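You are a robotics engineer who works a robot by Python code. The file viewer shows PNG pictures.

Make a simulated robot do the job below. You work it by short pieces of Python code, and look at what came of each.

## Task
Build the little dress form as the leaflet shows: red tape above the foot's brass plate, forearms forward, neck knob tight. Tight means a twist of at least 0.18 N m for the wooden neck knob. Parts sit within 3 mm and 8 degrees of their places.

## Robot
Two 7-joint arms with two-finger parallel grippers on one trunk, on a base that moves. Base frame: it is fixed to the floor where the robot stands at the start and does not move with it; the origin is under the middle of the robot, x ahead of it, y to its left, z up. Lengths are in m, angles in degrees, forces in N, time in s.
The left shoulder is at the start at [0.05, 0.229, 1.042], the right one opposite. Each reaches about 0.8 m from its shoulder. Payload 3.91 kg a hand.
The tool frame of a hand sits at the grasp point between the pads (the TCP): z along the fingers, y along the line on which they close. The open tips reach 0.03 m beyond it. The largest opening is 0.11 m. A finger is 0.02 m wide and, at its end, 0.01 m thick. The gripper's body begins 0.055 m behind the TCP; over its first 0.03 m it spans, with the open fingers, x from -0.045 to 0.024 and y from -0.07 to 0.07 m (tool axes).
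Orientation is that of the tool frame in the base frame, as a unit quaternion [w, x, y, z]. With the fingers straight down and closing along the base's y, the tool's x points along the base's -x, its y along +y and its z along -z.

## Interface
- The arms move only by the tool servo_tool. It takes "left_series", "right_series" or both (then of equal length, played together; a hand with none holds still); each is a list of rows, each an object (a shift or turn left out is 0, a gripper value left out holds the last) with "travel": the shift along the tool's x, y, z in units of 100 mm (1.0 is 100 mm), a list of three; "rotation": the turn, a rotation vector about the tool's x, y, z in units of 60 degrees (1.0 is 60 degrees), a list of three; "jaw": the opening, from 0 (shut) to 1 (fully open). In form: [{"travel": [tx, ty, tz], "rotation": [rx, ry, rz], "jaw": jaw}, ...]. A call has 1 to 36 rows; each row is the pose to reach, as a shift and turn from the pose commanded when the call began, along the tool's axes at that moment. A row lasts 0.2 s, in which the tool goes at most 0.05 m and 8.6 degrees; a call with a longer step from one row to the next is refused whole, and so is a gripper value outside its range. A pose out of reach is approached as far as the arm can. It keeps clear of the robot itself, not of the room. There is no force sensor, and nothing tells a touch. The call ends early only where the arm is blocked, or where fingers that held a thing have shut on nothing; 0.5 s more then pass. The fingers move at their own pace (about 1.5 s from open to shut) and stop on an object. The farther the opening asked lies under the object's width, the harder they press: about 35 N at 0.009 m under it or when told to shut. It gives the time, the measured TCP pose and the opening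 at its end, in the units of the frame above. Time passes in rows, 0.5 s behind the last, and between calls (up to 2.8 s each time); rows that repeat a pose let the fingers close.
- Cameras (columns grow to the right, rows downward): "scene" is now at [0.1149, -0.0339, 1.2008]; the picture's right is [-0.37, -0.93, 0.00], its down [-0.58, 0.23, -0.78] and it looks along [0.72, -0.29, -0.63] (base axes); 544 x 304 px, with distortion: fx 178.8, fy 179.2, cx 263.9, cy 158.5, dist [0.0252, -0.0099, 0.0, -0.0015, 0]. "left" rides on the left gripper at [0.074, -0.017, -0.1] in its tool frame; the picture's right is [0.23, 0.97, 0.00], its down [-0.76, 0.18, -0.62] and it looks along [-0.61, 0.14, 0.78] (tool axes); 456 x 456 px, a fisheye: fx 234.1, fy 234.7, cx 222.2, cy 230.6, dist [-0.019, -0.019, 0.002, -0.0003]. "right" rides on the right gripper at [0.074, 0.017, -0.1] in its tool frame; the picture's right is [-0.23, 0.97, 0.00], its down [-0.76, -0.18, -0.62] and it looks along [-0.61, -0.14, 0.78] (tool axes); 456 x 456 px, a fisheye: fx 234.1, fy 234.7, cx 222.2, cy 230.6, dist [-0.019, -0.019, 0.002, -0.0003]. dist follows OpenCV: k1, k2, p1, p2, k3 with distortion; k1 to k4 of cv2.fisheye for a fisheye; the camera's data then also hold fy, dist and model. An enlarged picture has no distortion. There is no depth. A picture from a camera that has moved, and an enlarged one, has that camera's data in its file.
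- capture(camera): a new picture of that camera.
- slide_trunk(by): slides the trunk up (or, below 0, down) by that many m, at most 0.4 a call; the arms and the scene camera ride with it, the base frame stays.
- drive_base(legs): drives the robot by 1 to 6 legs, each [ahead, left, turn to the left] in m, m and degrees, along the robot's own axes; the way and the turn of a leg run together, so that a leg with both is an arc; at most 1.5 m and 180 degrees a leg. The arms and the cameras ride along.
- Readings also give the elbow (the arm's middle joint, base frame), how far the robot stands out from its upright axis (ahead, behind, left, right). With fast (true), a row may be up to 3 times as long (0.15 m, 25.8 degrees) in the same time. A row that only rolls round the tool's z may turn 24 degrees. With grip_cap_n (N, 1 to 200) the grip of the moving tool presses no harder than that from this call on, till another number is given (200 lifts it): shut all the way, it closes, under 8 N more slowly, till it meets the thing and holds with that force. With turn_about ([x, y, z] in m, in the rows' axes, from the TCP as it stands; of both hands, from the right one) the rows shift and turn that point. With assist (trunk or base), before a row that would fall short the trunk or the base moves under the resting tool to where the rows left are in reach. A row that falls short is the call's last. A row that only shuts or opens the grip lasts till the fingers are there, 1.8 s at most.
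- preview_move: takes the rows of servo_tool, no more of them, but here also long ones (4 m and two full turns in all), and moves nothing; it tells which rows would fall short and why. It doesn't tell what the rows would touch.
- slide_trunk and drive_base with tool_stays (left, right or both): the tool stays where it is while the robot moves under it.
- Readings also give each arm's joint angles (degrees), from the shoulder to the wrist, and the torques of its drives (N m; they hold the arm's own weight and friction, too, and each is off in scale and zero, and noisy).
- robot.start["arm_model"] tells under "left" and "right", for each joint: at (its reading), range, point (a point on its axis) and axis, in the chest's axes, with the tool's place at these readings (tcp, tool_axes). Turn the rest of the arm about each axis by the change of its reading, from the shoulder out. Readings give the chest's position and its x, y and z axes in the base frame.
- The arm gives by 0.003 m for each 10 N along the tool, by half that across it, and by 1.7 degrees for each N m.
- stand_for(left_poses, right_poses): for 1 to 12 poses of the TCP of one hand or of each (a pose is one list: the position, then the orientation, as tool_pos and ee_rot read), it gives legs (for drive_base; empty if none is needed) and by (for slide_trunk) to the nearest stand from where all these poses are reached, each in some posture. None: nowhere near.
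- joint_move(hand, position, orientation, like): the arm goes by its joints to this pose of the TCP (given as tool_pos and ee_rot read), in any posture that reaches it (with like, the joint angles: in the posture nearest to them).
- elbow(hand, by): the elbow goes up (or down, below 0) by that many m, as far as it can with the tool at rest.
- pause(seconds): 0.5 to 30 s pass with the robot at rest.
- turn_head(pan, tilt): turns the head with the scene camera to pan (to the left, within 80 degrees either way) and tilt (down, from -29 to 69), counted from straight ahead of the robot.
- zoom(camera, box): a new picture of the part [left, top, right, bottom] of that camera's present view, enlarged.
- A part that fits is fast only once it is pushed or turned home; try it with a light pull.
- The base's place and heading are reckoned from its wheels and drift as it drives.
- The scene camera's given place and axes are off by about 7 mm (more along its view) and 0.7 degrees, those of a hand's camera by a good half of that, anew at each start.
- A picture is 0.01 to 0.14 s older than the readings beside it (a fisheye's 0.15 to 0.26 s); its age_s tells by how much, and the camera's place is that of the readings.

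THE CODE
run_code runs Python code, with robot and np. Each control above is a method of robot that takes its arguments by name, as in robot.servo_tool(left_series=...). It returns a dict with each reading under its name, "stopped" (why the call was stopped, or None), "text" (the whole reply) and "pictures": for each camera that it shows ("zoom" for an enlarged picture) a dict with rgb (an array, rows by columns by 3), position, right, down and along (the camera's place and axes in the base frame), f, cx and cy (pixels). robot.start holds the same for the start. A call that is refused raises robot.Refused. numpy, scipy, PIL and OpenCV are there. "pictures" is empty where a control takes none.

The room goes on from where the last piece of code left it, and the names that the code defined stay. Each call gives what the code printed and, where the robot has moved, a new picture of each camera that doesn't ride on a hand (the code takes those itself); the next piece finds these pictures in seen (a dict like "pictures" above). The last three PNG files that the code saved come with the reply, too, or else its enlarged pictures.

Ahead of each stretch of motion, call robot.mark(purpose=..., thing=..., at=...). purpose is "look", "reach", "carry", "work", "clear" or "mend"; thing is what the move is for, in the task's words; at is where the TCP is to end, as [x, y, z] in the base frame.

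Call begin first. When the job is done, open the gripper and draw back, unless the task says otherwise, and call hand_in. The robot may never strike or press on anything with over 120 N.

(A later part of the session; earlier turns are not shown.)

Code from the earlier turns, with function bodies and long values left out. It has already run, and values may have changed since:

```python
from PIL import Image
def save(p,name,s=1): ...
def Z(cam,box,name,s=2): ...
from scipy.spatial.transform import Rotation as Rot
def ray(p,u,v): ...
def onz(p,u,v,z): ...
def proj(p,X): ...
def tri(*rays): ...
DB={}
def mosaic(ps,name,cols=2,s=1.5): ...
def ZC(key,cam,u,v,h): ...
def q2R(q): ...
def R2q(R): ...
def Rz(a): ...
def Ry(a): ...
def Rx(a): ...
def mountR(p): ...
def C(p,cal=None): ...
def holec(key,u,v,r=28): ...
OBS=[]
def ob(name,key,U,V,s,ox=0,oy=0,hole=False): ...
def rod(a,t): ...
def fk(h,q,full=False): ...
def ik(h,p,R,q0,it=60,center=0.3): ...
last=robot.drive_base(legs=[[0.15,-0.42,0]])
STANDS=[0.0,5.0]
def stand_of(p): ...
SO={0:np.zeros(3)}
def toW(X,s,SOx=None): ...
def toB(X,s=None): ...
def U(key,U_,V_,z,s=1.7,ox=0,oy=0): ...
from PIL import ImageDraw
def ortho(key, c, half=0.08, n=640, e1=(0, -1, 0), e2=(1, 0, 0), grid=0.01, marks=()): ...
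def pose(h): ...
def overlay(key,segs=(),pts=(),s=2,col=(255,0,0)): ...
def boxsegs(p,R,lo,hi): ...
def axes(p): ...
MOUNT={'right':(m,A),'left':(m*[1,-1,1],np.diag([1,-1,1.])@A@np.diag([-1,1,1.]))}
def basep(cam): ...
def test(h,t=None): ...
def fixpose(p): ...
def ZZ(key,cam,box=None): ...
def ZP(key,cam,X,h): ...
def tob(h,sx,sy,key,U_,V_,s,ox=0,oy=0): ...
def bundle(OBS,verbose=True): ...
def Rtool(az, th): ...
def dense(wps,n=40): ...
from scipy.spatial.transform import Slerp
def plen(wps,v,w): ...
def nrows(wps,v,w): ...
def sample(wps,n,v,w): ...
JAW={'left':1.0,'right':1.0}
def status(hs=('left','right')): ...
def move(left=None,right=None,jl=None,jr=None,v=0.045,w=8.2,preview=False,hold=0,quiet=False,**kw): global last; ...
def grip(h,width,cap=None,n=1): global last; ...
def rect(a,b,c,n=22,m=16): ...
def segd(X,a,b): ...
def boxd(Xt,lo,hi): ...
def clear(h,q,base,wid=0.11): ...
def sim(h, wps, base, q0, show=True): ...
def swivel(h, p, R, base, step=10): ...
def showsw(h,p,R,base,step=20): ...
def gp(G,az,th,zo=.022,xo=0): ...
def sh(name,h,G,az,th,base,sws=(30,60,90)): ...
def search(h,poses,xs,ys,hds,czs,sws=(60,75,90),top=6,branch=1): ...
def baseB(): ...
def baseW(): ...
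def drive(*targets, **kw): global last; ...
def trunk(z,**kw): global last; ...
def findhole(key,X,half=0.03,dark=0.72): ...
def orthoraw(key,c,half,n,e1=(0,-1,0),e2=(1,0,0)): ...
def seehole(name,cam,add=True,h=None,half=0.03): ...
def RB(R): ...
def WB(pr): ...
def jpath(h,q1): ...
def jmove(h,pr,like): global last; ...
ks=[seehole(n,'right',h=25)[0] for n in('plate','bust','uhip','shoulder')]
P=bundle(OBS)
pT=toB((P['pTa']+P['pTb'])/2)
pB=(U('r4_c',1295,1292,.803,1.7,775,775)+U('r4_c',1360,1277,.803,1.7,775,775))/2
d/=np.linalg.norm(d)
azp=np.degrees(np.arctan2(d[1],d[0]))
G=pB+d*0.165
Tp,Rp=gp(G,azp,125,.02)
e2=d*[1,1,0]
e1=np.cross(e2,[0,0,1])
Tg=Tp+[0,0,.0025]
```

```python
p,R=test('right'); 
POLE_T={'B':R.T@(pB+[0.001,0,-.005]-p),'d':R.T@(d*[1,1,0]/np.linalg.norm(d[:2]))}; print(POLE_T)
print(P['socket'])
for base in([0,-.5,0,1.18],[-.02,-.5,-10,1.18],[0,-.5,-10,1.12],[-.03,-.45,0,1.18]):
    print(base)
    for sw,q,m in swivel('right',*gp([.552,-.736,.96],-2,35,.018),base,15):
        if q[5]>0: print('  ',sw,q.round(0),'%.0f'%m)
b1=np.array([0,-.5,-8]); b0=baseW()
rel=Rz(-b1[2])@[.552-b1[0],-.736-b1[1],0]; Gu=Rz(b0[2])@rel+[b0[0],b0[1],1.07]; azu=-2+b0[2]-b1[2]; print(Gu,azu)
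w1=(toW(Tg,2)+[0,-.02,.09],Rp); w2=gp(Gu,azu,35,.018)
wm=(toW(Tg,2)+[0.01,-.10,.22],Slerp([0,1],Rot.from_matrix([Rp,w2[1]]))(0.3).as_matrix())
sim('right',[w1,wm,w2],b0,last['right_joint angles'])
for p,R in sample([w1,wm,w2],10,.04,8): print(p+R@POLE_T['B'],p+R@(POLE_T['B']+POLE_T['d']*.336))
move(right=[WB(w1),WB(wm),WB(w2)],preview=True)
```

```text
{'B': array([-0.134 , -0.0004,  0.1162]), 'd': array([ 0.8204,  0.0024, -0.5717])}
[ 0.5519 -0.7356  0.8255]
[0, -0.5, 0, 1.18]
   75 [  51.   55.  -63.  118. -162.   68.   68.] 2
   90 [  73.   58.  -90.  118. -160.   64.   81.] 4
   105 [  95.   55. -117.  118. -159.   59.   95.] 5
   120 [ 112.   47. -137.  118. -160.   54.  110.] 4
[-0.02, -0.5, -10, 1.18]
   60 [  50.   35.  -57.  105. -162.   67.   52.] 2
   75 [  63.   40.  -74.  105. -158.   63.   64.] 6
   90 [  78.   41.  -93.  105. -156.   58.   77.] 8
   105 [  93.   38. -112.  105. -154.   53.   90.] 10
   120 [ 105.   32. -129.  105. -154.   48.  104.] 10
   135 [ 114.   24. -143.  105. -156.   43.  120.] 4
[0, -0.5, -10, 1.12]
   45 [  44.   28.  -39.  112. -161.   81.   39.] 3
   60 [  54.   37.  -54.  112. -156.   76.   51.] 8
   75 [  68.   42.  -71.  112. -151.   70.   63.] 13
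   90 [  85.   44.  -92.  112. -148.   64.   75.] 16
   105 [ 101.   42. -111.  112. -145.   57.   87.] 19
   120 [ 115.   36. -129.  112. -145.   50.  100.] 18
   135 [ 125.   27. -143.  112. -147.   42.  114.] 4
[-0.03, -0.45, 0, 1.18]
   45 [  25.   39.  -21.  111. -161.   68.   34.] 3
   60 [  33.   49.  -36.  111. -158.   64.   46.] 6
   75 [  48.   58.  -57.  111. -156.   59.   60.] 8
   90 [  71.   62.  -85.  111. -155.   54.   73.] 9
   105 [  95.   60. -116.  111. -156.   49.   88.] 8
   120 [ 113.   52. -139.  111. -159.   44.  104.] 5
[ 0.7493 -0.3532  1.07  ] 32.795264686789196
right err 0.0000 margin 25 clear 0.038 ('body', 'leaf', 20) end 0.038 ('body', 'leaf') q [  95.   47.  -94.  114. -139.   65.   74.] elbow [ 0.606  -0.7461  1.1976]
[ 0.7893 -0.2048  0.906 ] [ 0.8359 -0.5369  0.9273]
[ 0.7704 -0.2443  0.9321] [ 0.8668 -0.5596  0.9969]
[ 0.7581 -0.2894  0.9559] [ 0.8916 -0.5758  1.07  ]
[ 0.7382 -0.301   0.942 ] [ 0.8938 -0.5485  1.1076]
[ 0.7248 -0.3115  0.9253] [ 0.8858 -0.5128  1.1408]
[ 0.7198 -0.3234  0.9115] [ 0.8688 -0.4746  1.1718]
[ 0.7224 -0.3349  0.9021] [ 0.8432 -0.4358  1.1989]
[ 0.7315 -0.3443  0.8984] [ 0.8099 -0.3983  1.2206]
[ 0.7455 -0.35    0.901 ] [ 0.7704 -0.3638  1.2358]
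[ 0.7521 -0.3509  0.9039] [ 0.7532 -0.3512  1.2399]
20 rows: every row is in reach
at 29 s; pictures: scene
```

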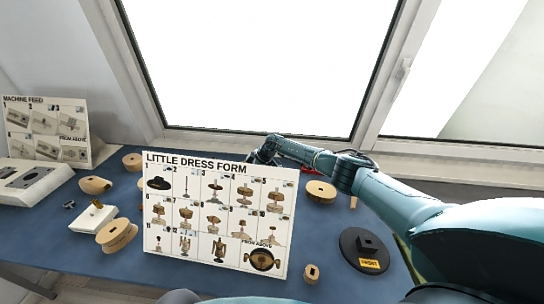

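```python
w2=gp([.835,-.45,1.09],30,35,.018)
wm=(toW(Tg,2)+[0.01,-.10,.22],Slerp([0,1],Rot.from_matrix([Rp,w2[1]]))(0.3).as_matrix())
q,e,m,c=sim('right',[w1,wm,w2],b0,last['right_joint angles'])
r=move(right=[WB(w1),WB(wm),WB(w2)],preview=True)
if 'every' in r['text'] and c[0]>0.03:
    robot.mark(purpose='carry',thing='pole',at=[.53,-.73,1.02])
    if move(right=[(Tg+[0,0,.03],Rp),WB(w1),WB(wm),WB(w2)],v=0.035,w=7):
        ZZ('r8','right')
        drive((-.04,-.43,-5)); status()
        mosaic([DB['r7'],DB['r8'],ZZ('r9','right'),ZZ('l9','left')],'a.png',2,1.5)
```

```text
right err 0.0000 margin 35 clear 0.049 ('fore', 'leaf', 0) end 0.115 ('body', 'leaf') q [  93.   61.  -88.  106. -129.   55.   54.] elbow [ 0.5767 -0.814   1.1877]
20 rows: every row is in reach
t 34.2 stopped None base [0.1566, -0.4678, 26.9] chest 1.1799
right [ 0.8168 -0.4527  1.0996] az 30.00 th 34.75 roll -0.41 w 0.0159 
  q [88.2, 61.4, -82.5, 106.3, -129.9, 56.4, 52.8] tau [8.86, 0.29, 6.11, -0.08, -0.76, -1.15, 0.0] elbow [0.5709, -0.8072, 1.1778]
[[ -0.192   0.083 -31.795]] None -> [-0.0361 -0.4302 -5.9047  1.1809]
t 36.3 stopped None base [-0.041, -0.4229, -5.8] chest 1.1809
left [ 0.3334 -0.2067  1.1673] az -70.58 th 55.20 roll -0.17 w 0.1099 
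  q [99.7, 82.8, -69.4, 124.8, -60.1, 80.3, -17.3] tau [3.45, -0.53, 5.98, -3.55, -0.18, -0.68, 0.04] elbow [0.1118, 0.0965, 1.1961]
right [ 0.5224 -0.7672  1.0992] az -2.57 th 34.85 roll -0.54 w 0.0159 
  q [88.2, 61.4, -82.5, 106.3, -129.9, 56.5, 52.9] tau [9.53, -0.52, 6.17, -0.38, -0.65, -1.11, -0.1] elbow [0.1235, -0.9329, 1.1769]
at 36 s; pictures: scene, a.png
```

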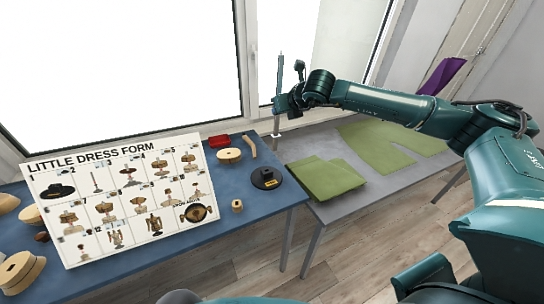

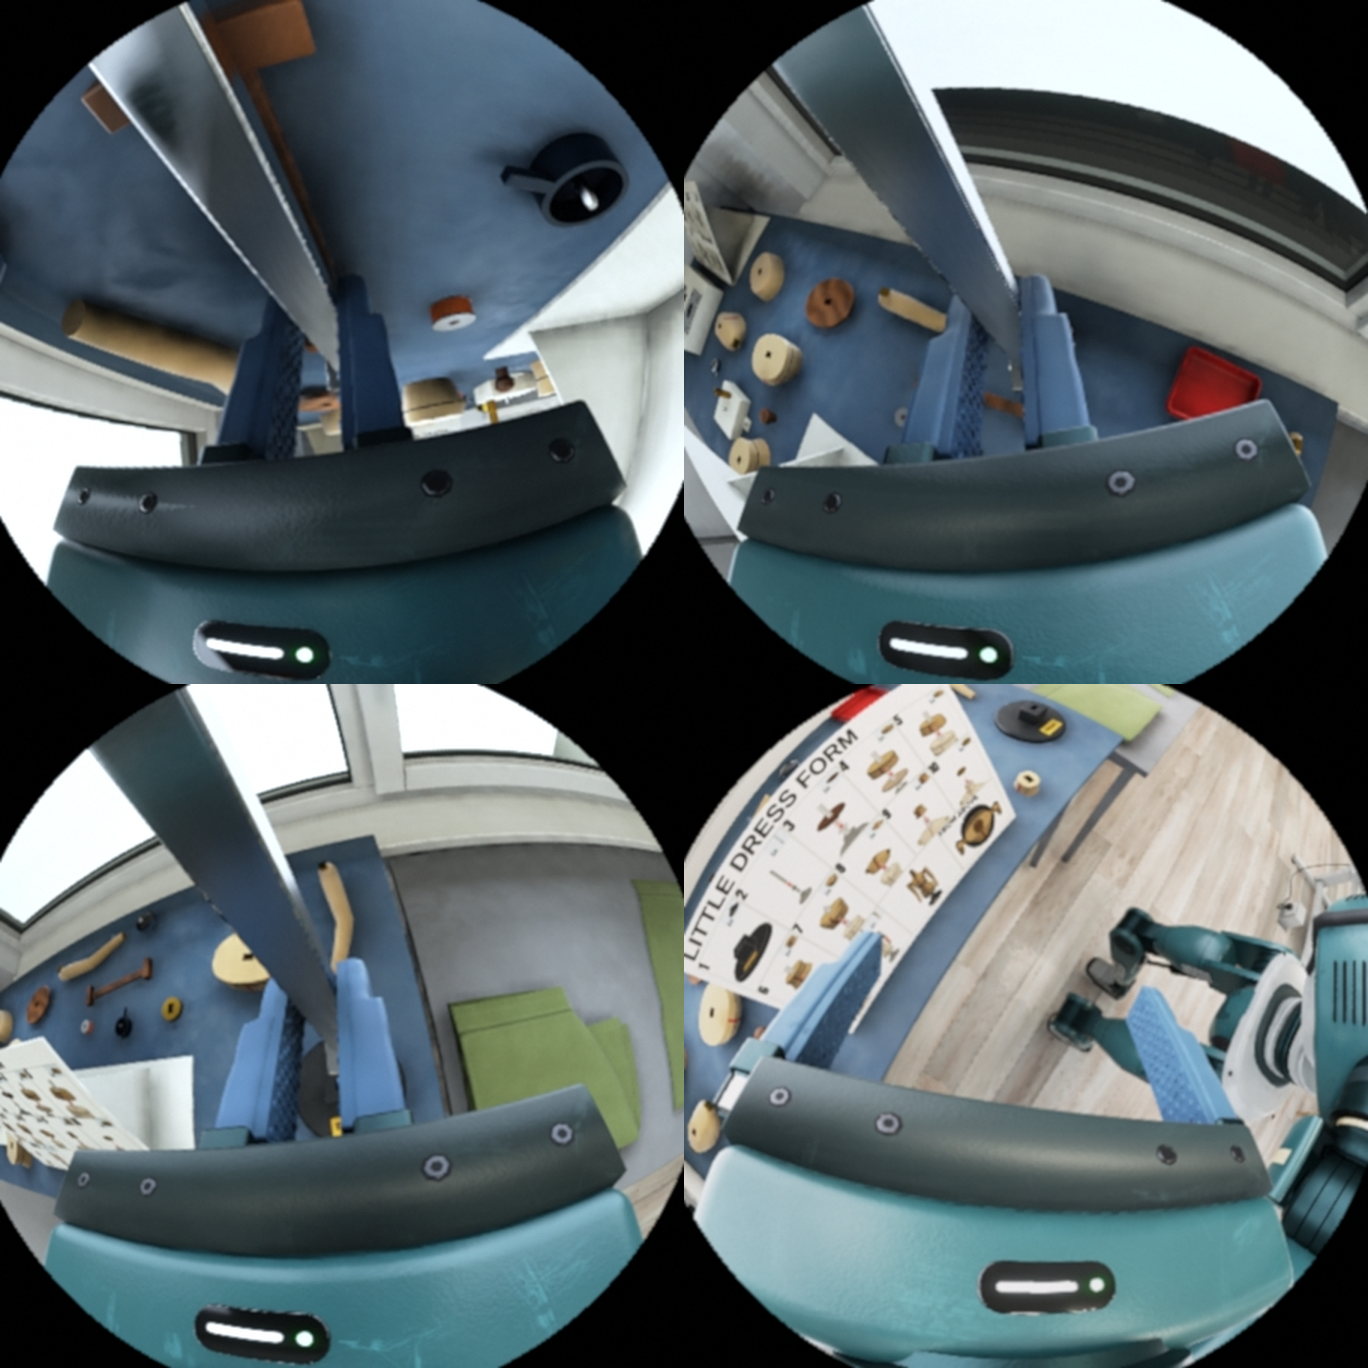

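```python
def reloc(items,cam='scene'):
    A=[];B_=[]
    for n in items:
        k,f=seehole(n,cam,half=0.045)
        if f is not None: A.append(f[0][:2]);B_.append(P[n][:2])
    A=np.array(A);B_=np.array(B_); a=A-A.mean(0); b=B_-B_.mean(0)
    th=np.arctan2((a[:,0]*b[:,1]-a[:,1]*b[:,0]).sum(),(a*b).sum()) if len(A)>1 else SO[max(SO)][2]
    t=B_.mean(0)-rod([0,0,1],th)[:2,:2]@A.mean(0); SO[len(STANDS)-1]=np.r_[t,th]; print('stand',SO[len(STANDS)-1],baseW())
reloc(['hip','neck','waist'])
S=toB(P['socket']); azS=-2.2-np.degrees(SO[max(SO)][2])
Rh=Rtool(azS,34.9); Th=S+[0,0,.010]-Rh@POLE_T['B']
Ro=Rtool(-85,32); To=toB([.53,-.51,1.225])-Ro@MOUNT['left'][0]
b=baseW(); b[3]=1.13
q,e,m,c=sim('left',[(toW(To,3),Ro)],b,last['left_joint angles']); sim('right',[(toW(Th,3),Rh)],b,last['right_joint angles'])
print(To,Th)
```

```text
s_hip_17 [ 0.746  -0.6343  0.8136] d [-0.0004 -0.0071] az 76.0 [10.9 16.8]
s_neck_18 [ 0.4616 -0.5669  0.8051] d [ 0.0006 -0.0042] az 160.7 [10.8 16.7]
s_waist_19 [0.5201 0.0193 0.8271] d [ 0.0062 -0.0052] az 159.0 [10.9 16.9]
stand [ 0.0003 -0.0062  0.008 ] [-0.0379 -0.4308 -5.3426  1.1809]
left err 0.0000 margin 20 clear 0.059 ('body', 'leaf', 10) end 0.059 ('body', 'leaf') q [ 89.  18. -72.  73. -69.  54. -31.] elbow [ 0.3397 -0.1572  1.1293]
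right err 0.0000 margin 25 clear 0.176 ('body', 'leaf', 1) end 0.176 ('body', 'leaf') q [  84.   57.  -84.  108. -139.   58.   61.] elbow [ 0.1528 -0.9278  1.1121]
[ 0.5127 -0.5546  1.1095] [ 0.5271 -0.7334  1.0118]
at 36 s; pictures: 167_zoom.png, 168_zoom.png, 169_zoom.png
```

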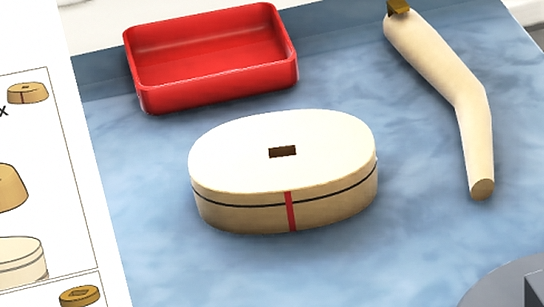

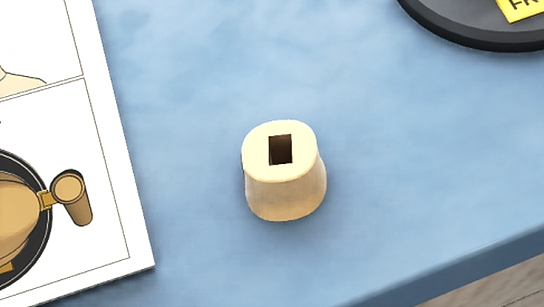

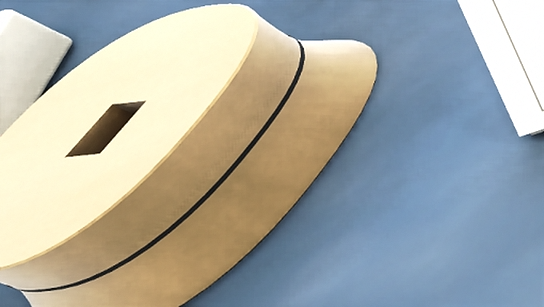

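```python
robot.mark(purpose='carry',thing='pole',at=Th.tolist())
move(left=[(To,Ro)],right=[(Th,Rh)],v=0.04)
def polesegs():
    p,R=test('right'); dz=R@POLE_T['d']; y=-R[:,1]; y=y-dz*(y@dz); y/=np.linalg.norm(y); Rr=np.array([np.cross(y,dz),y,dz]).T; B0=p+R@POLE_T['B']
    return B0,Rr,boxsegs(B0,Rr,[-.005,-.008,0],[.005,.008,.324])
B0,Rr,sg=polesegs(); sk=boxsegs(S,Rz(azS),[-.0053,-.0083,0],[.0053,.0083,1e-5])
ZP('s10','scene',S+[0,0,.01],12); ZP('l10','left',S+[0,0,.01],24); ZP('s10t','scene',B0+[0,0,.32],12); ZP('l10t','left',B0+[0,0,.32],30)
mosaic([overlay('s10',s=1.5),overlay('l10',s=1.7),overlay('s10',sg+sk,s=1.5),overlay('l10',sg+sk,s=1.7),overlay('s10t',sg,s=1.5),overlay('l10t',sg,s=1.7)],'a.png',2,1)
```

```text
t 38.9 stopped None base [-0.0415, -0.4227, -5.9] chest 1.1808
left [ 0.5126 -0.556   1.1094] az -85.27 th 31.91 roll 0.19 w 0.1099 
  q [83.6, 18.2, -73.9, 74.2, -71.4, 50.0, -33.2] tau [9.96, 1.22, 7.74, -0.11, 0.0, -1.02, 0.0] elbow [0.3324, -0.1486, 1.1527]
right [ 0.5266 -0.7323  1.0119] az -2.63 th 35.19 roll -0.05 w 0.0159 
  q [78.1, 56.2, -85.8, 106.0, -145.7, 53.4, 64.9] tau [9.25, 1.31, 6.15, 0.64, -0.73, -0.84, -0.12] elbow [0.1407, -0.9206, 1.1438]
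at 39 s; pictures: scene
```

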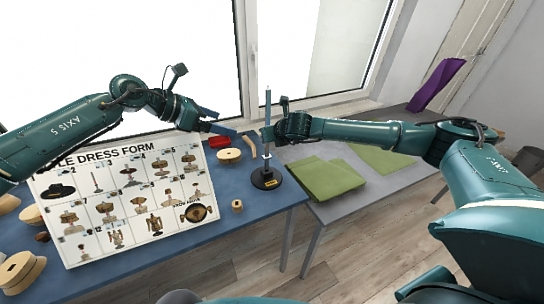

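View /workdir/runs/start0/a.png

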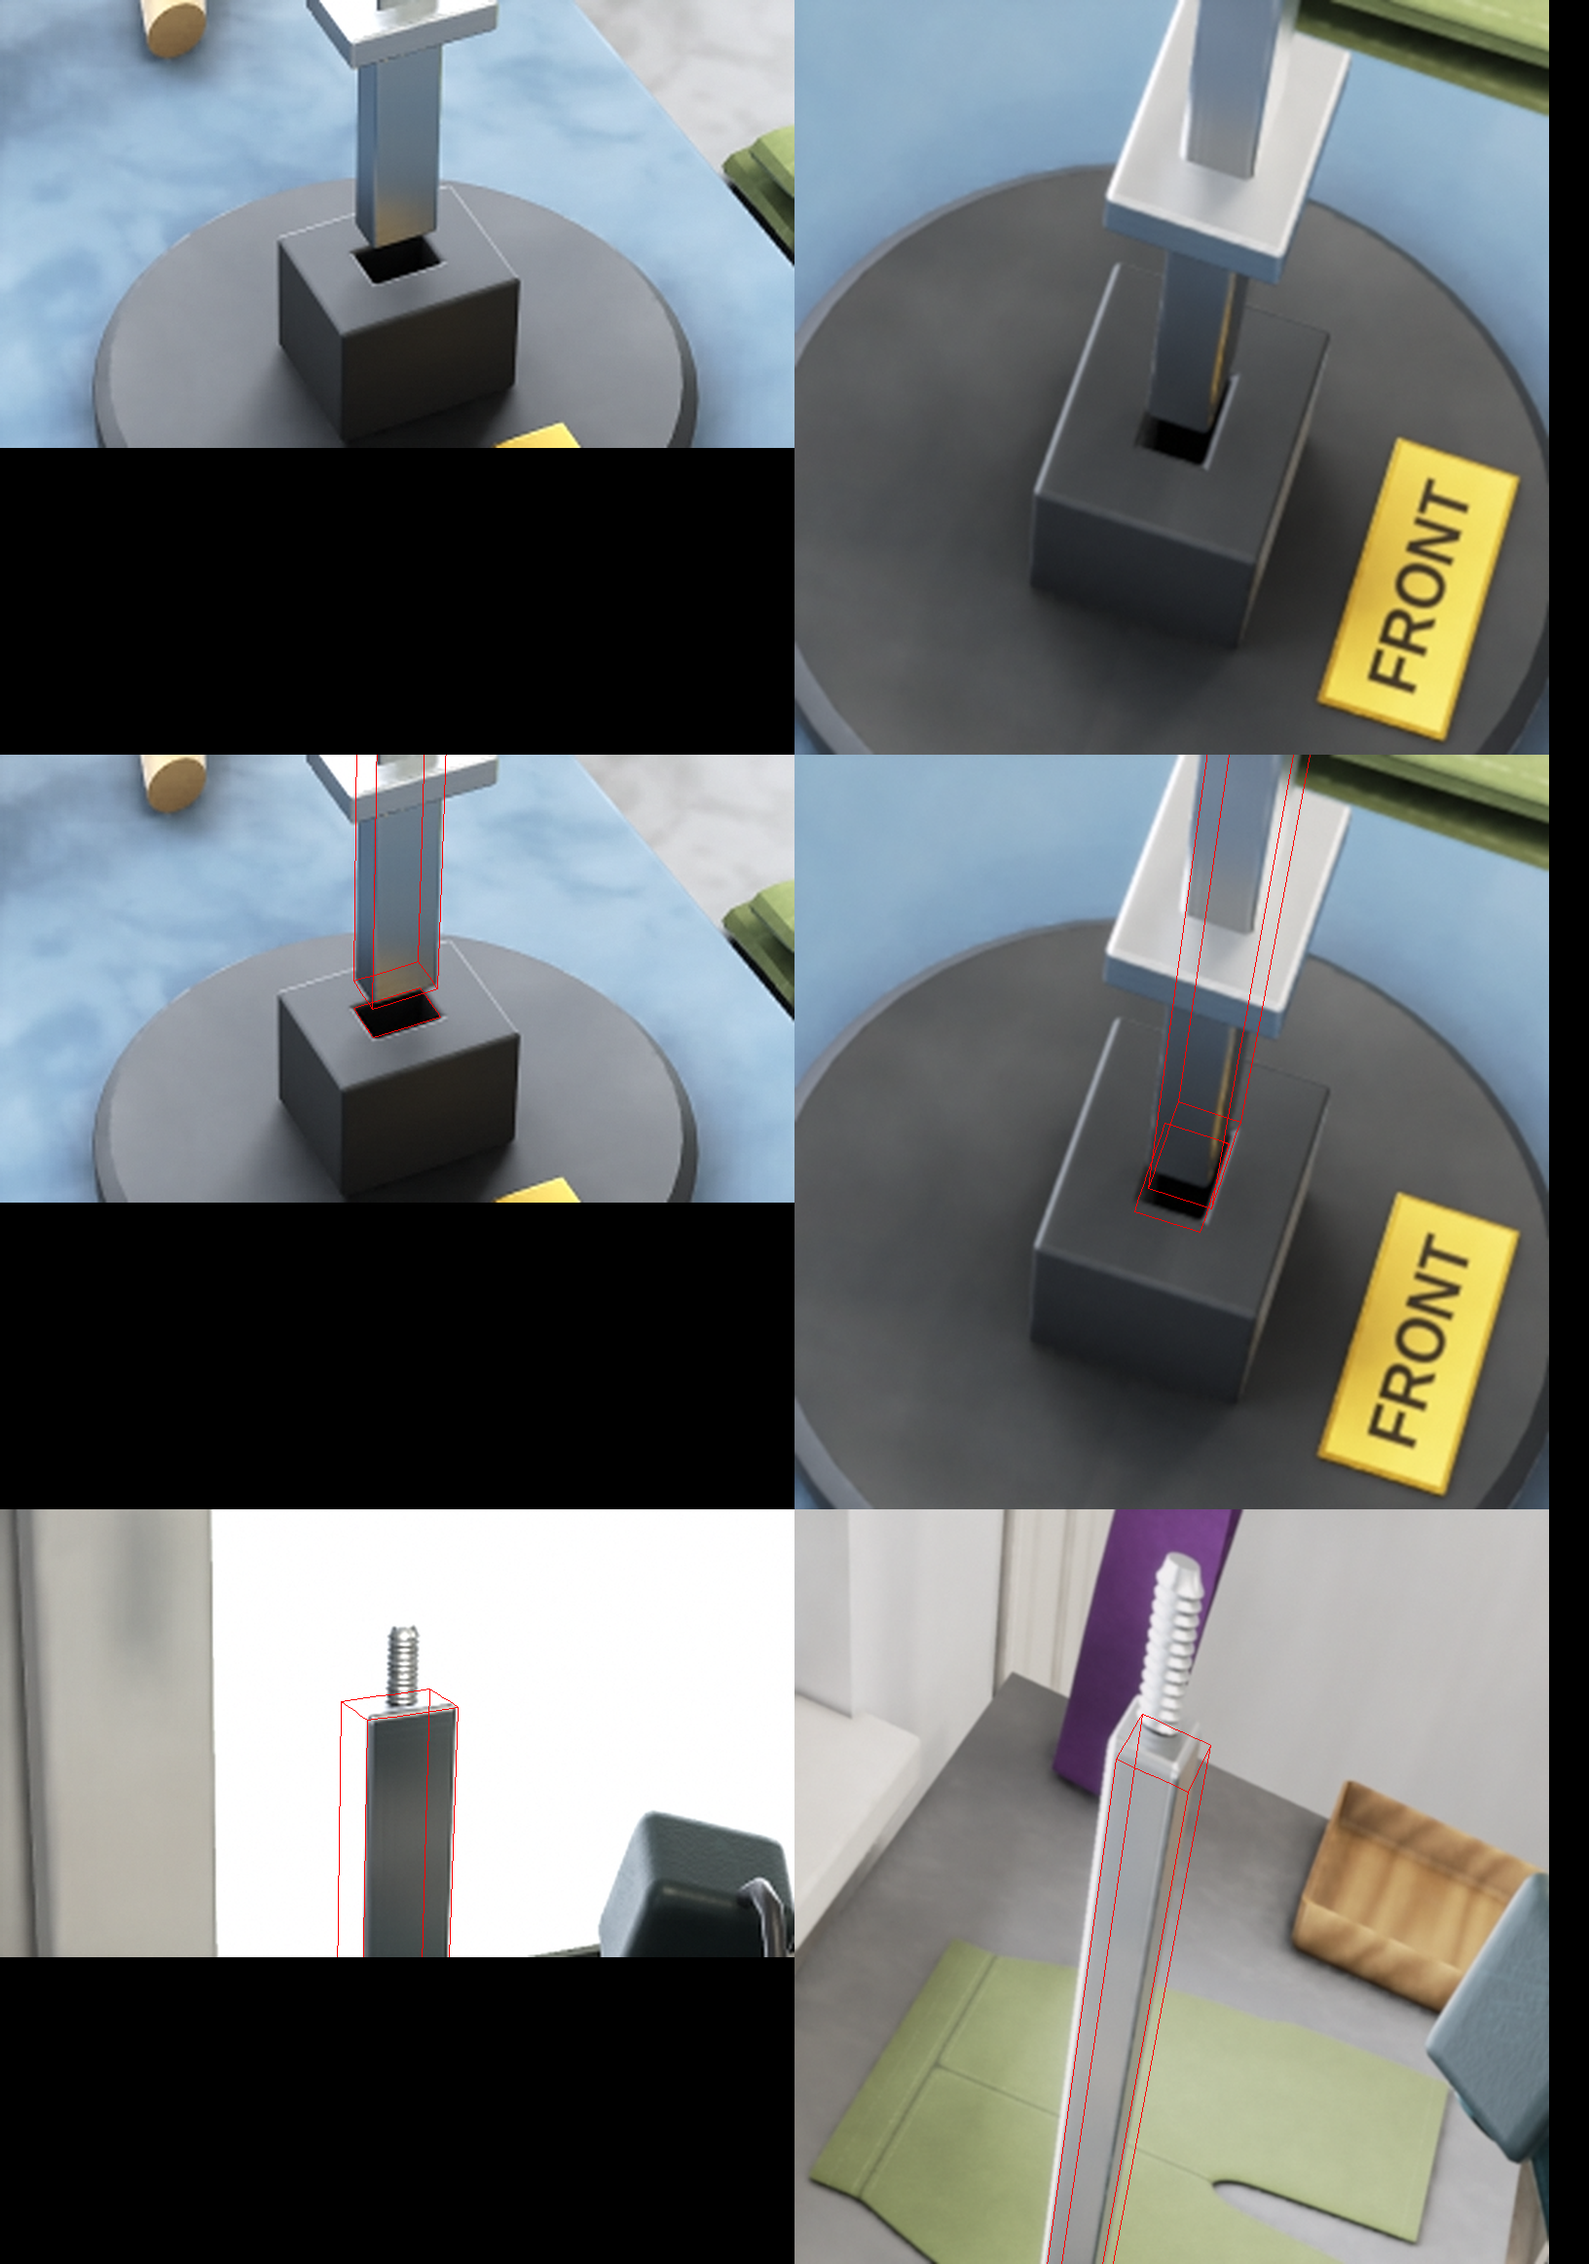

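```python
def sideview(key,X,half=0.015,n=780,grid=0.002,segs=()):
    # view on a plane through X facing the camera; picture right is horizontal
    p=C(key); a=np.array(X)-p['position']; a/=np.linalg.norm(a); e1=np.cross(a,[0,0,1]); e1/=np.linalg.norm(e1); e2=np.cross(e1,a)
    return planeview(key,X,half,n,e1,e2,grid,segs)
def planeview(key,X,half,n,e1,e2,grid,segs=(),gamma=1.0):
    p=C(key); raw=orthoraw(key,X,half,n,e1,e2); raw=(255*(raw/255.)**gamma).astype(np.uint8); im=Image.fromarray(raw); d=ImageDraw.Draw(im,'RGBA'); k=int(half/grid)
    for i in range(-k,k+1):
        t=n/2+i*grid/half*n/2; d.text((t+1,0),'%g'%(round(i*grid*1000,1)),fill=(255,0,0,255)); d.text((0,t),'%g'%(round(-i*grid*1000,1)),fill=(255,0,0,255)); d.line([t,0,t,12],fill=(255,0,0,255)); d.line([0,t,12,t],fill=(255,0,0,255))
    nn=np.cross(e1,e2); o=p['position']
    def f(Y):
        r=np.array(Y)-o; Q=o+r*((X-o)@nn)/(r@nn)-X; return (n/2+Q@e1/half*n/2-.5,n/2-Q@e2/half*n/2-.5)
    for sgm in segs: d.line([f(sgm[0]),f(sgm[1])],fill=sgm[2] if len(sgm)>2 else (255,0,0,170))
    d.text((n-110,n-14),key,fill=(255,0,0,255))
    return {'rgb':np.array(im),'e1':e1,'e2':e2,'mm':2*half/n*1000}
def col(sg,c=(0,255,0,170)): return [(a,b,c) for a,b in sg]
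blk=boxsegs(S,Rz(azS),[-.018,-.021,0],[.018,.021,1e-5])
v1=sideview('s10',S+[0,0,.005],.028,grid=.004,segs=sg+col(sk+blk)); v2=sideview('l10',S+[0,0,.005],.028,grid=.004,segs=sg+col(sk+blk))
mosaic([sideview('s10',S+[0,0,.005],.028,grid=.004),sideview('l10',S+[0,0,.005],.028,grid=.004),v1,v2],'a.png',2,1)
print(v1['e1'],v1['e2'],v2['e1'],v2['e2'],v1['mm'],B0-S)
```

```text
[-0.4841 -0.875   0.    ] [ 0.5931 -0.3281  0.7353] [-0.9957 -0.0924  0.    ] [ 0.0802 -0.8641  0.4968] 0.07179487179487179 [-0.0014  0.0012  0.0099]
at 39 s; pictures: a.png
```

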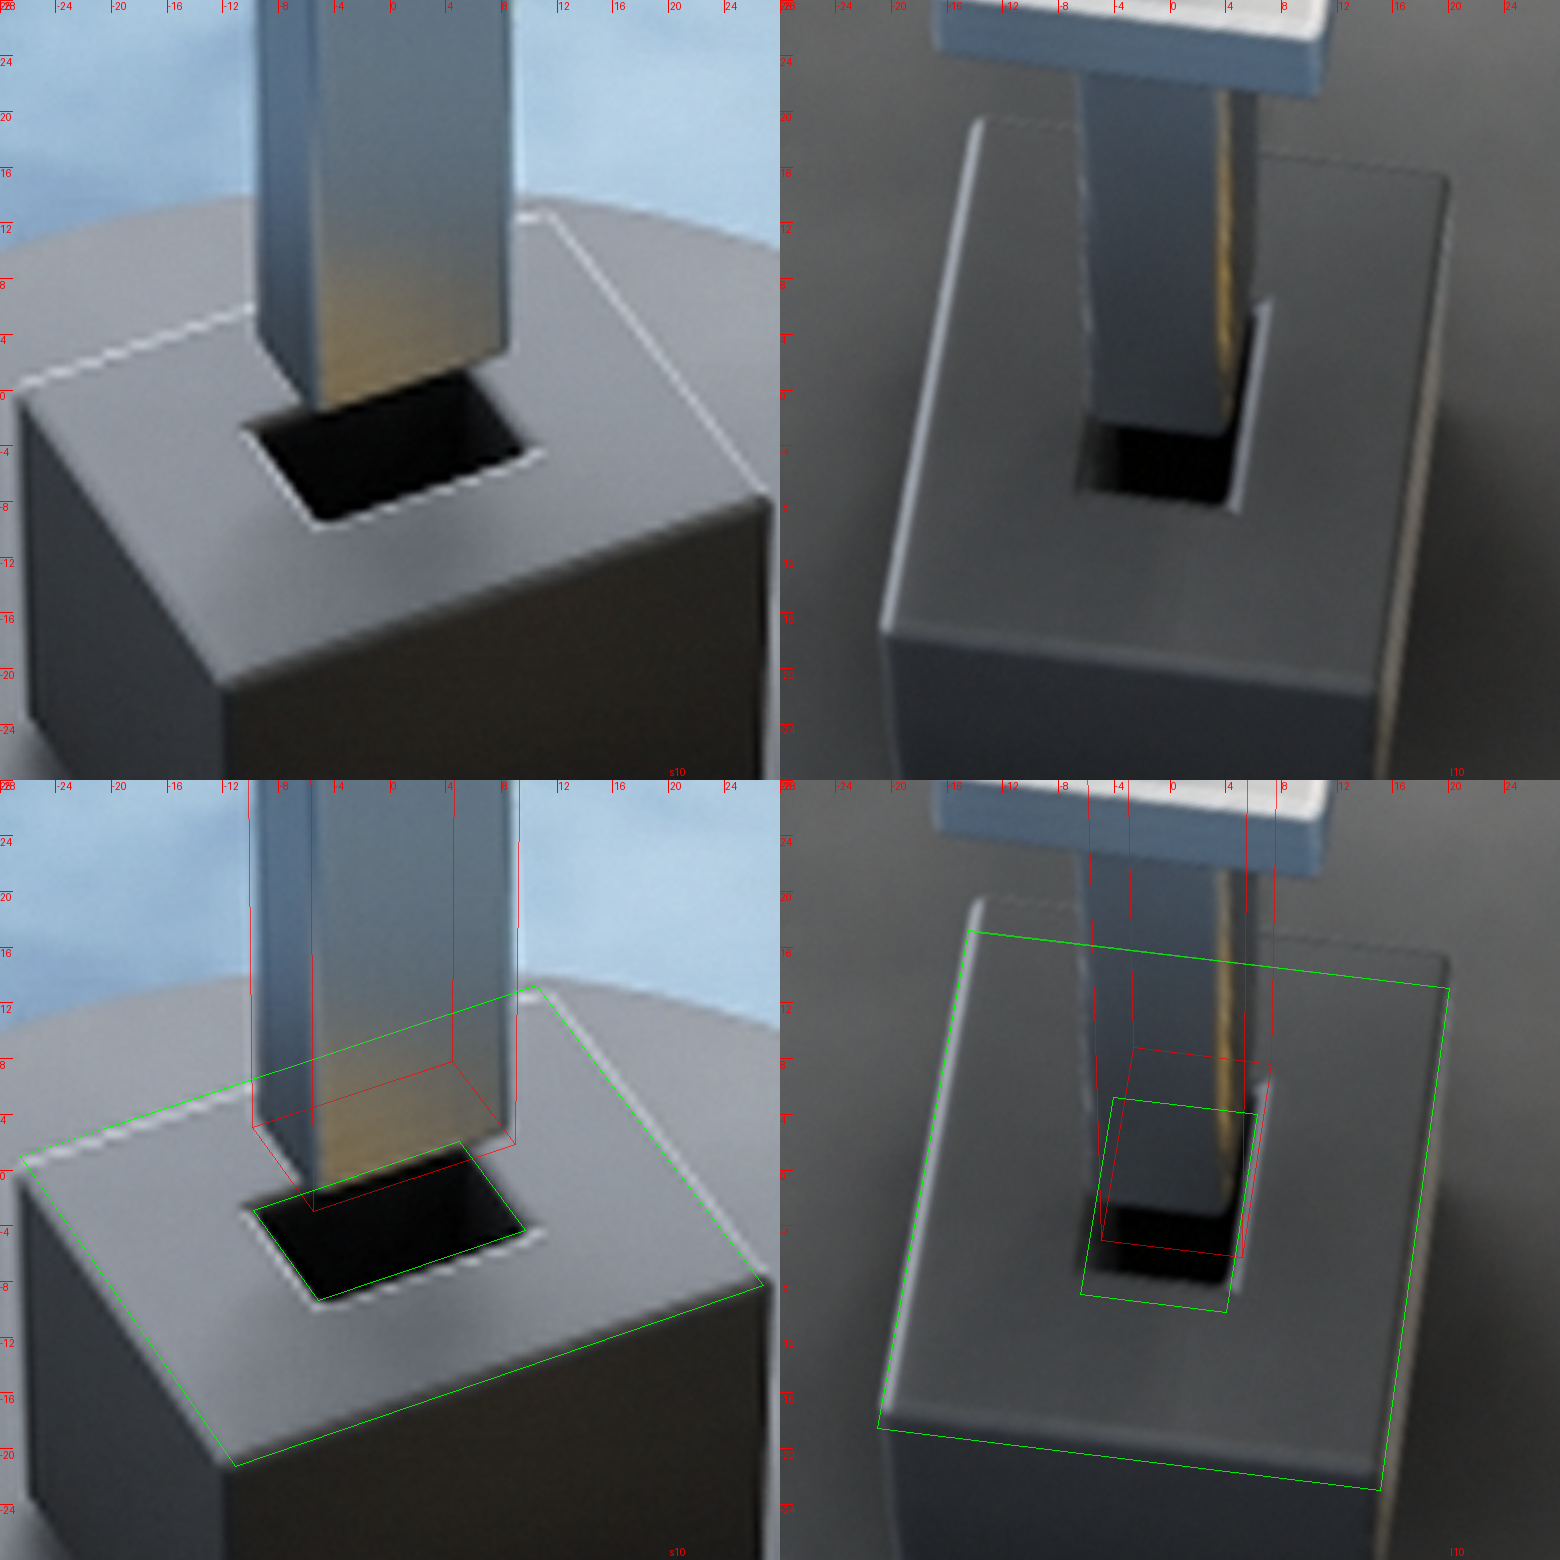

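```python
def nudge(h,d=(0,0,0),rv=(0,0,0),about=None,n=None,v=0.01,jaw=None,quiet=False,**kw):
    # shift d and turn rv (deg), both in base axes, from the commanded pose
    global last
    p,R=test(h); d=np.array(d,float); rv=np.array(rv,float); c=p if about is None else np.array(about)
    n=n or max(1,int(np.ceil(max(np.linalg.norm(d)/v,np.linalg.norm(rv)/6)))); rows=[]
    for t in np.arange(1,n+1)/n:
        Q=Rot.from_rotvec(np.radians(rv*t)).as_matrix(); dp=d*t+Q@(p-c)+c-p
        r={'travel':(R.T@dp*10).tolist(),'rotation':(R.T@rv*t/60).tolist()}
        if jaw is not None: r['jaw']=jaw/0.11; JAW[h]=jaw/0.11
        rows.append(r)
    last=robot.servo_tool(**{h+'_series':rows},**kw)
    if not quiet: status([h]); print('  moved mm',((test(h)[0]-p)*1000).round(1))
def lookpole(tag):
    B0,Rr,sg=polesegs(); ZP('s'+tag,'scene',S+[0,0,.01],12); ZP('l'+tag,'left',S+[0,0,.01],24); print(B0-S)
    mosaic([sideview('s'+tag,S+[0,0,.005],.028,grid=.004),sideview('l'+tag,S+[0,0,.005],.028,grid=.004)],'a.png',2,1)
nudge('right',[.0001,-.0008,-.008],n=2); lookpole('11')
```

```text
t 39.7 stopped None base [-0.0415, -0.4227, -5.9] chest 1.1808
right [ 0.5263 -0.7336  1.0034] az -2.60 th 35.19 roll -0.02 w 0.0159 
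  q [77.0, 56.2, -85.9, 105.7, -146.9, 52.7, 65.5] tau [9.23, 1.5, 6.29, 1.06, -0.87, -0.63, 0.01] elbow [0.1413, -0.9176, 1.1398]
  moved mm [-0.3 -1.3 -8.5]
[-0.0016 -0.0002  0.0014]
at 40 s; pictures: scene, a.png
```

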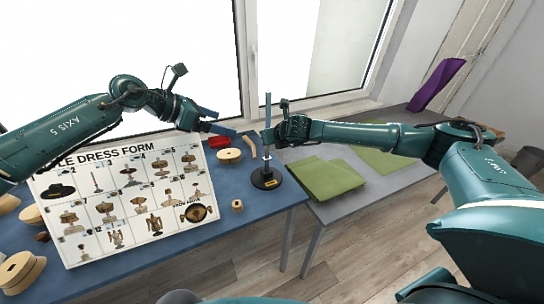

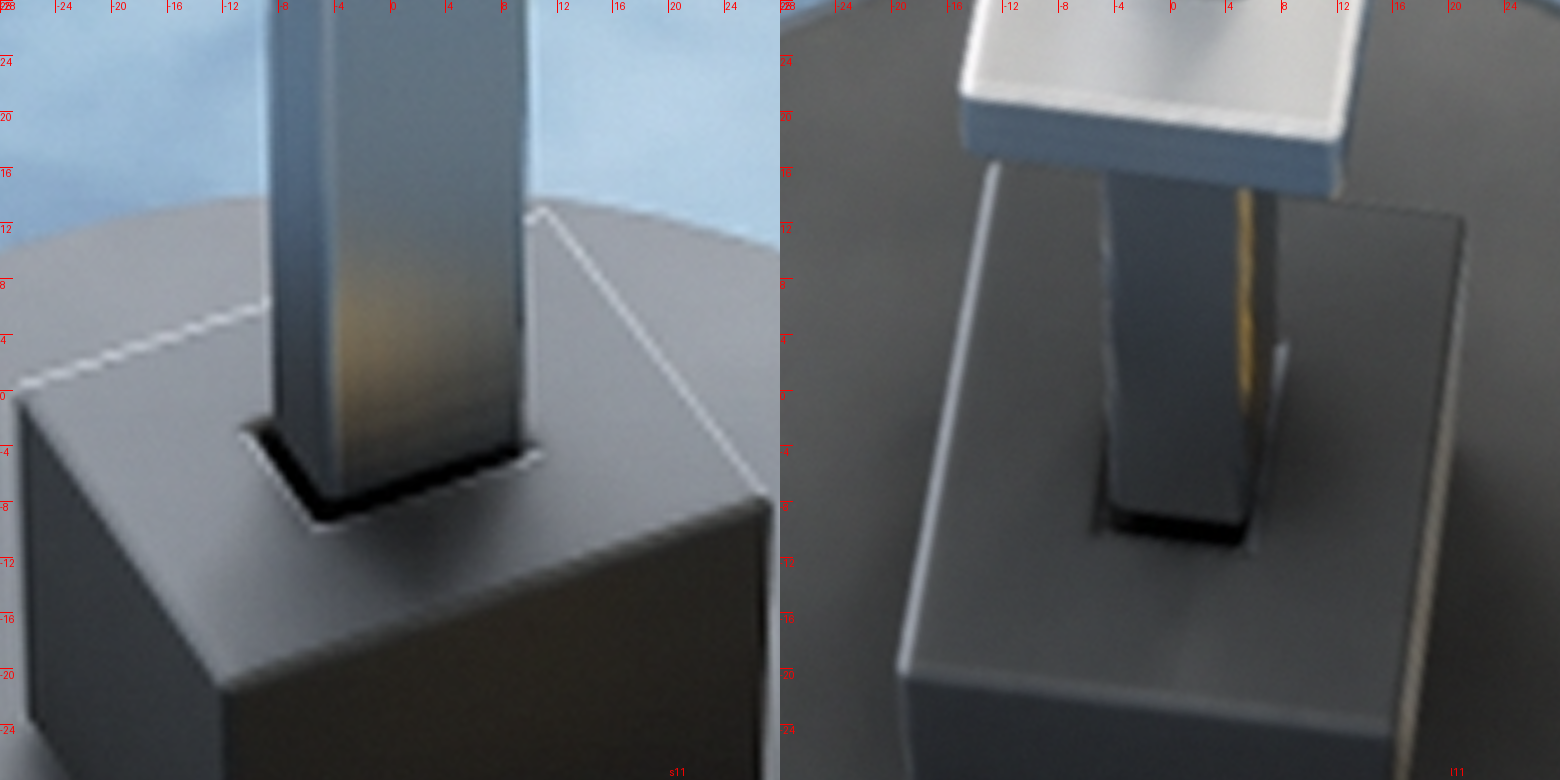

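```python
def nrows(wps,v,w):
    L=plen(wps,v,w)[2][-1]; return max(1,int(np.ceil(L+(2.0 if L>1.5 else 0))))
def sample(wps,n,v,w):
    ps,Rs,s=plen(wps,v,w); wt=np.ones(n)
    if s[-1]>1.5 and n>3: wt[0]=.6; wt[-2]=.45; wt[-1]=.04
    si=np.minimum(np.cumsum(wt)/wt.sum()*s[-1],s[-1])
    return list(zip(np.array([np.interp(si,s,ps[:,k]) for k in range(3)]).T,Slerp(s,Rs)(si).as_matrix()))
def relrows(h,ds,quiet=False,rvs=None,**kw):
    global last
    p,R=test(h); rows=[{'travel':(R.T@np.array(d)/100).tolist()} for d in ds]   # ds in mm, base axes
    if rvs is not None:
        for r,rv in zip(rows,rvs): r['rotation']=(R.T@np.array(rv)/60).tolist()
    last=robot.servo_tool(**{h+'_series':rows},**kw)
    if not quiet: status([h]); print('  moved mm',((test(h)[0]-p)*1000).round(1))
robot.mark(purpose='work',thing='pole',at=(test('right')[0]-[0,0,.04]).tolist())
relrows('right',[[.3,.3,-1],[.3,.3,-4],[.3,.3,-8],[.3,.3,-11]]); lookpole('12')
```

```text
t 40.7 stopped None base [-0.0415, -0.4227, -5.9] chest 1.1808
right [ 0.5272 -0.7344  0.9919] az -2.62 th 35.18 roll -0.09 w 0.0159 
  q [75.6, 55.9, -86.0, 105.1, -148.6, 51.8, 66.3] tau [9.23, 1.43, 6.05, 1.24, -0.72, -0.59, -0.05] elbow [0.1431, -0.9168, 1.1338]
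  moved mm [  0.8  -0.8 -11.5]
[-0.0008 -0.0007 -0.01  ]
at 41 s; pictures: scene, a.png
```

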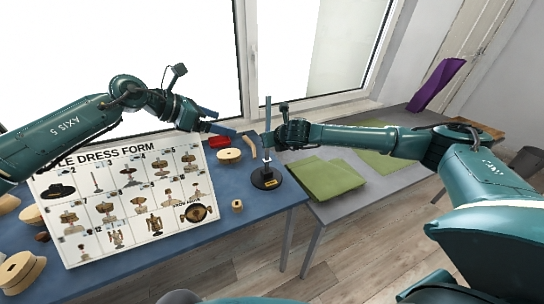

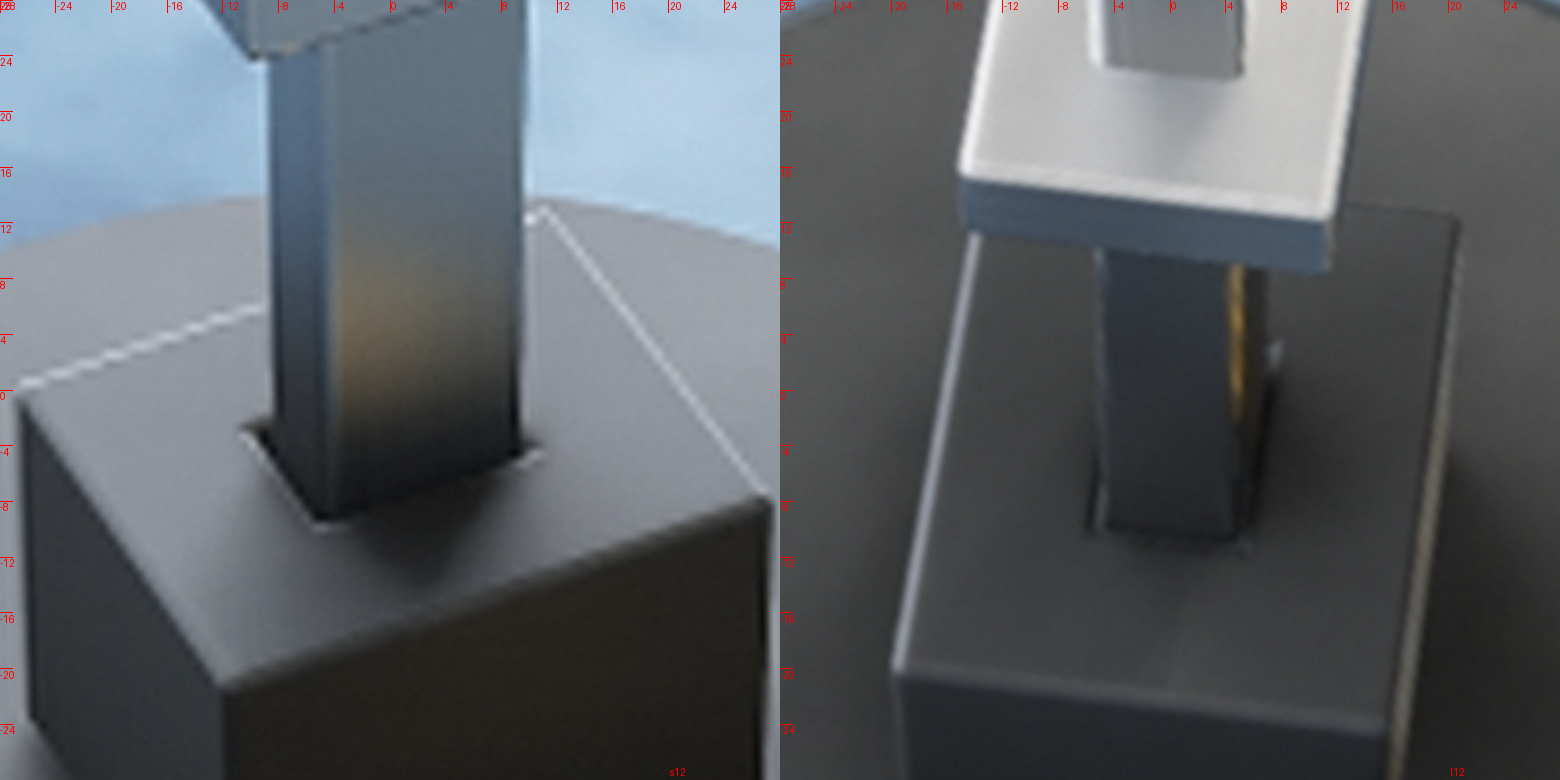

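```python
TAU0={}
def tare(h): TAU0[h]=np.array(last[h+'_joint torques'])
def force(h):
    p,R,pts,axs=fk(h,last[h+'_joint angles'],True); p=p+R[:,2]*.02; J=np.cross(axs,p-pts); s=np.array([.3,.3,.2,.2,.1,.1,.06])
    F=np.linalg.lstsq(J/s[:,None],(np.array(last[h+'_joint torques'])-TAU0[h])/s,rcond=None)[0]; F=Rz(last['robot x, y, heading'][2])@F; print('  pushes with',F.round(1)); return F
tare('right')
relrows('right',[[0,0,-z] for z in(5,11,17,22)]); F=force('right')
if abs(F[2])<6:
    relrows('right',[[0,0,-z] for z in(3,6,8)]); F=force('right')
lookpole('13')
```

```text
t 41.9 stopped None base [-0.0415, -0.4227, -5.9] chest 1.1808
right [ 0.5271 -0.7332  0.9705] az -2.72 th 35.20 roll 0.08 w 0.0159 
  q [72.7, 55.1, -86.1, 103.9, -152.1, 50.5, 68.2] tau [9.78, 1.36, 5.84, 1.2, -0.66, -0.86, -0.03] elbow [0.1453, -0.9152, 1.123]
  moved mm [ -0.    1.2 -21.3]
  pushes with [ 1.1  0.5 -0.3]
t 42.8 stopped None base [-0.0415, -0.4227, -5.9] chest 1.1815
right [ 0.5273 -0.7334  0.9679] az -2.68 th 35.03 roll 0.05 w 0.0159 
  q [72.2, 55.0, -86.0, 103.6, -152.7, 50.1, 68.4] tau [6.87, 1.68, 3.44, 0.74, -0.11, -0.29, -0.01] elbow [0.145, -0.9148, 1.1251]
  moved mm [ 0.2 -0.2 -2.6]
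  pushes with [ 0.2 -0.2 -5.2]
[-0.0002 -0.0001 -0.034 ]
at 43 s; pictures: scene, a.png
```

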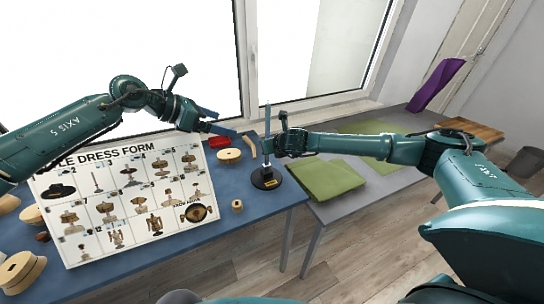

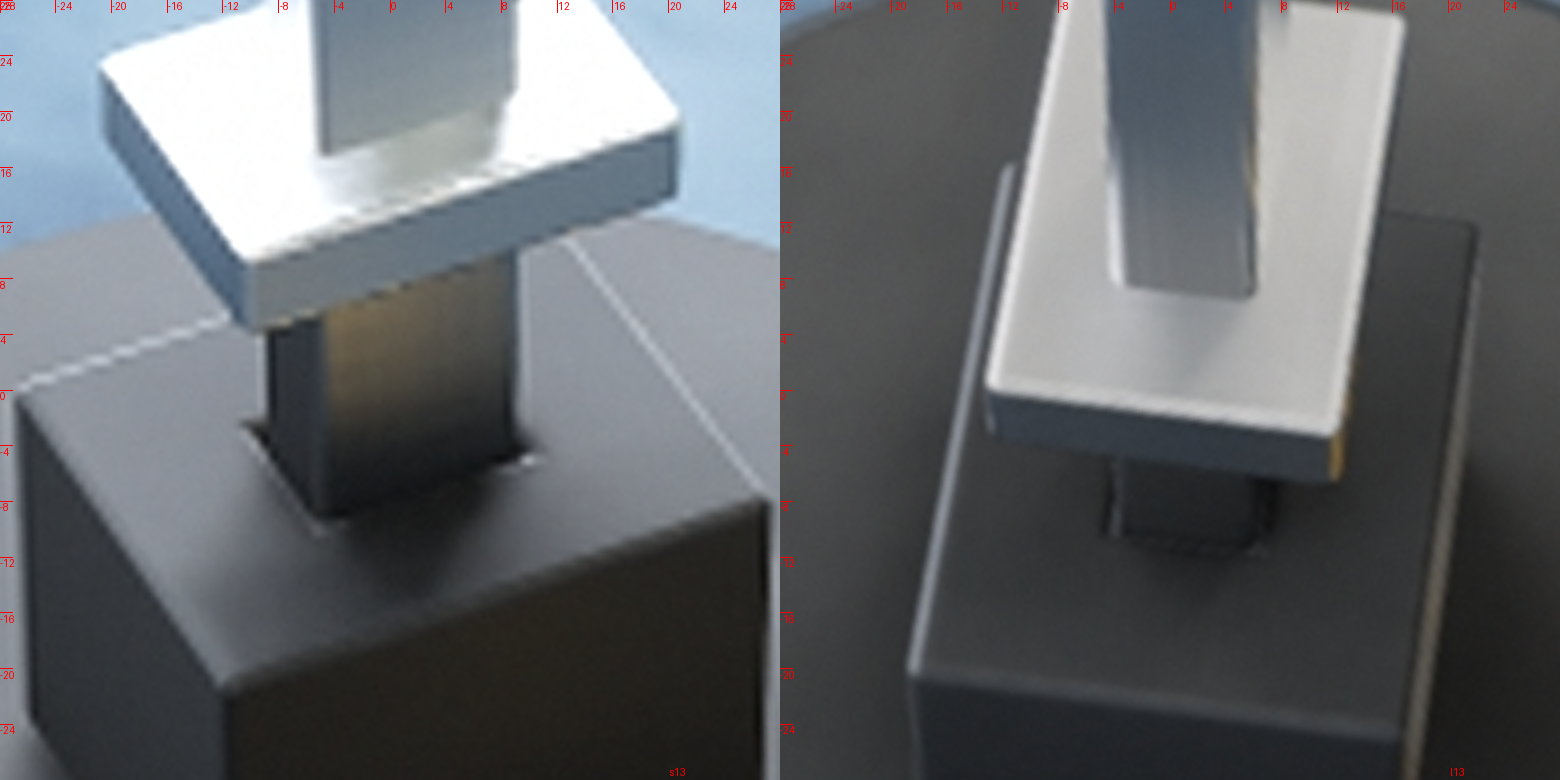

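```python
relrows('right',[[0,0,-z] for z in(3,6,8)]); F=force('right'); print(last['text'][:200]); lookpole('14')
```

```text
t 43.7 stopped None base [-0.0415, -0.4227, -5.9] chest 1.1806
right [ 0.5258 -0.7328  0.9683] az -2.64 th 34.06 roll 0.12 w 0.0159 
  q [71.3, 55.0, -85.6, 103.7, -154.4, 49.8, 69.3] tau [1.85, 0.75, -0.47, -0.23, 0.88, 0.21, 0.02] elbow [0.1434, -0.919, 1.1233]
  moved mm [-1.5  0.5  0.4]
  pushes with [  2.9   0.2 -15. ]
t: 43.7
left_tool_pos: [0.5108, -0.5545, 1.1113]
left_ee_rot: [0.329, 0.644, -0.591, 0.359]
left_grip_width: 0.1099
left_joint angles: [83.5, 18.4, -74.0, 74.5, -71.5, 49.8, -33.1]
left_joint torques:
[ 0.0013  0.0001 -0.0333]
at 44 s; pictures: scene, a.png
```

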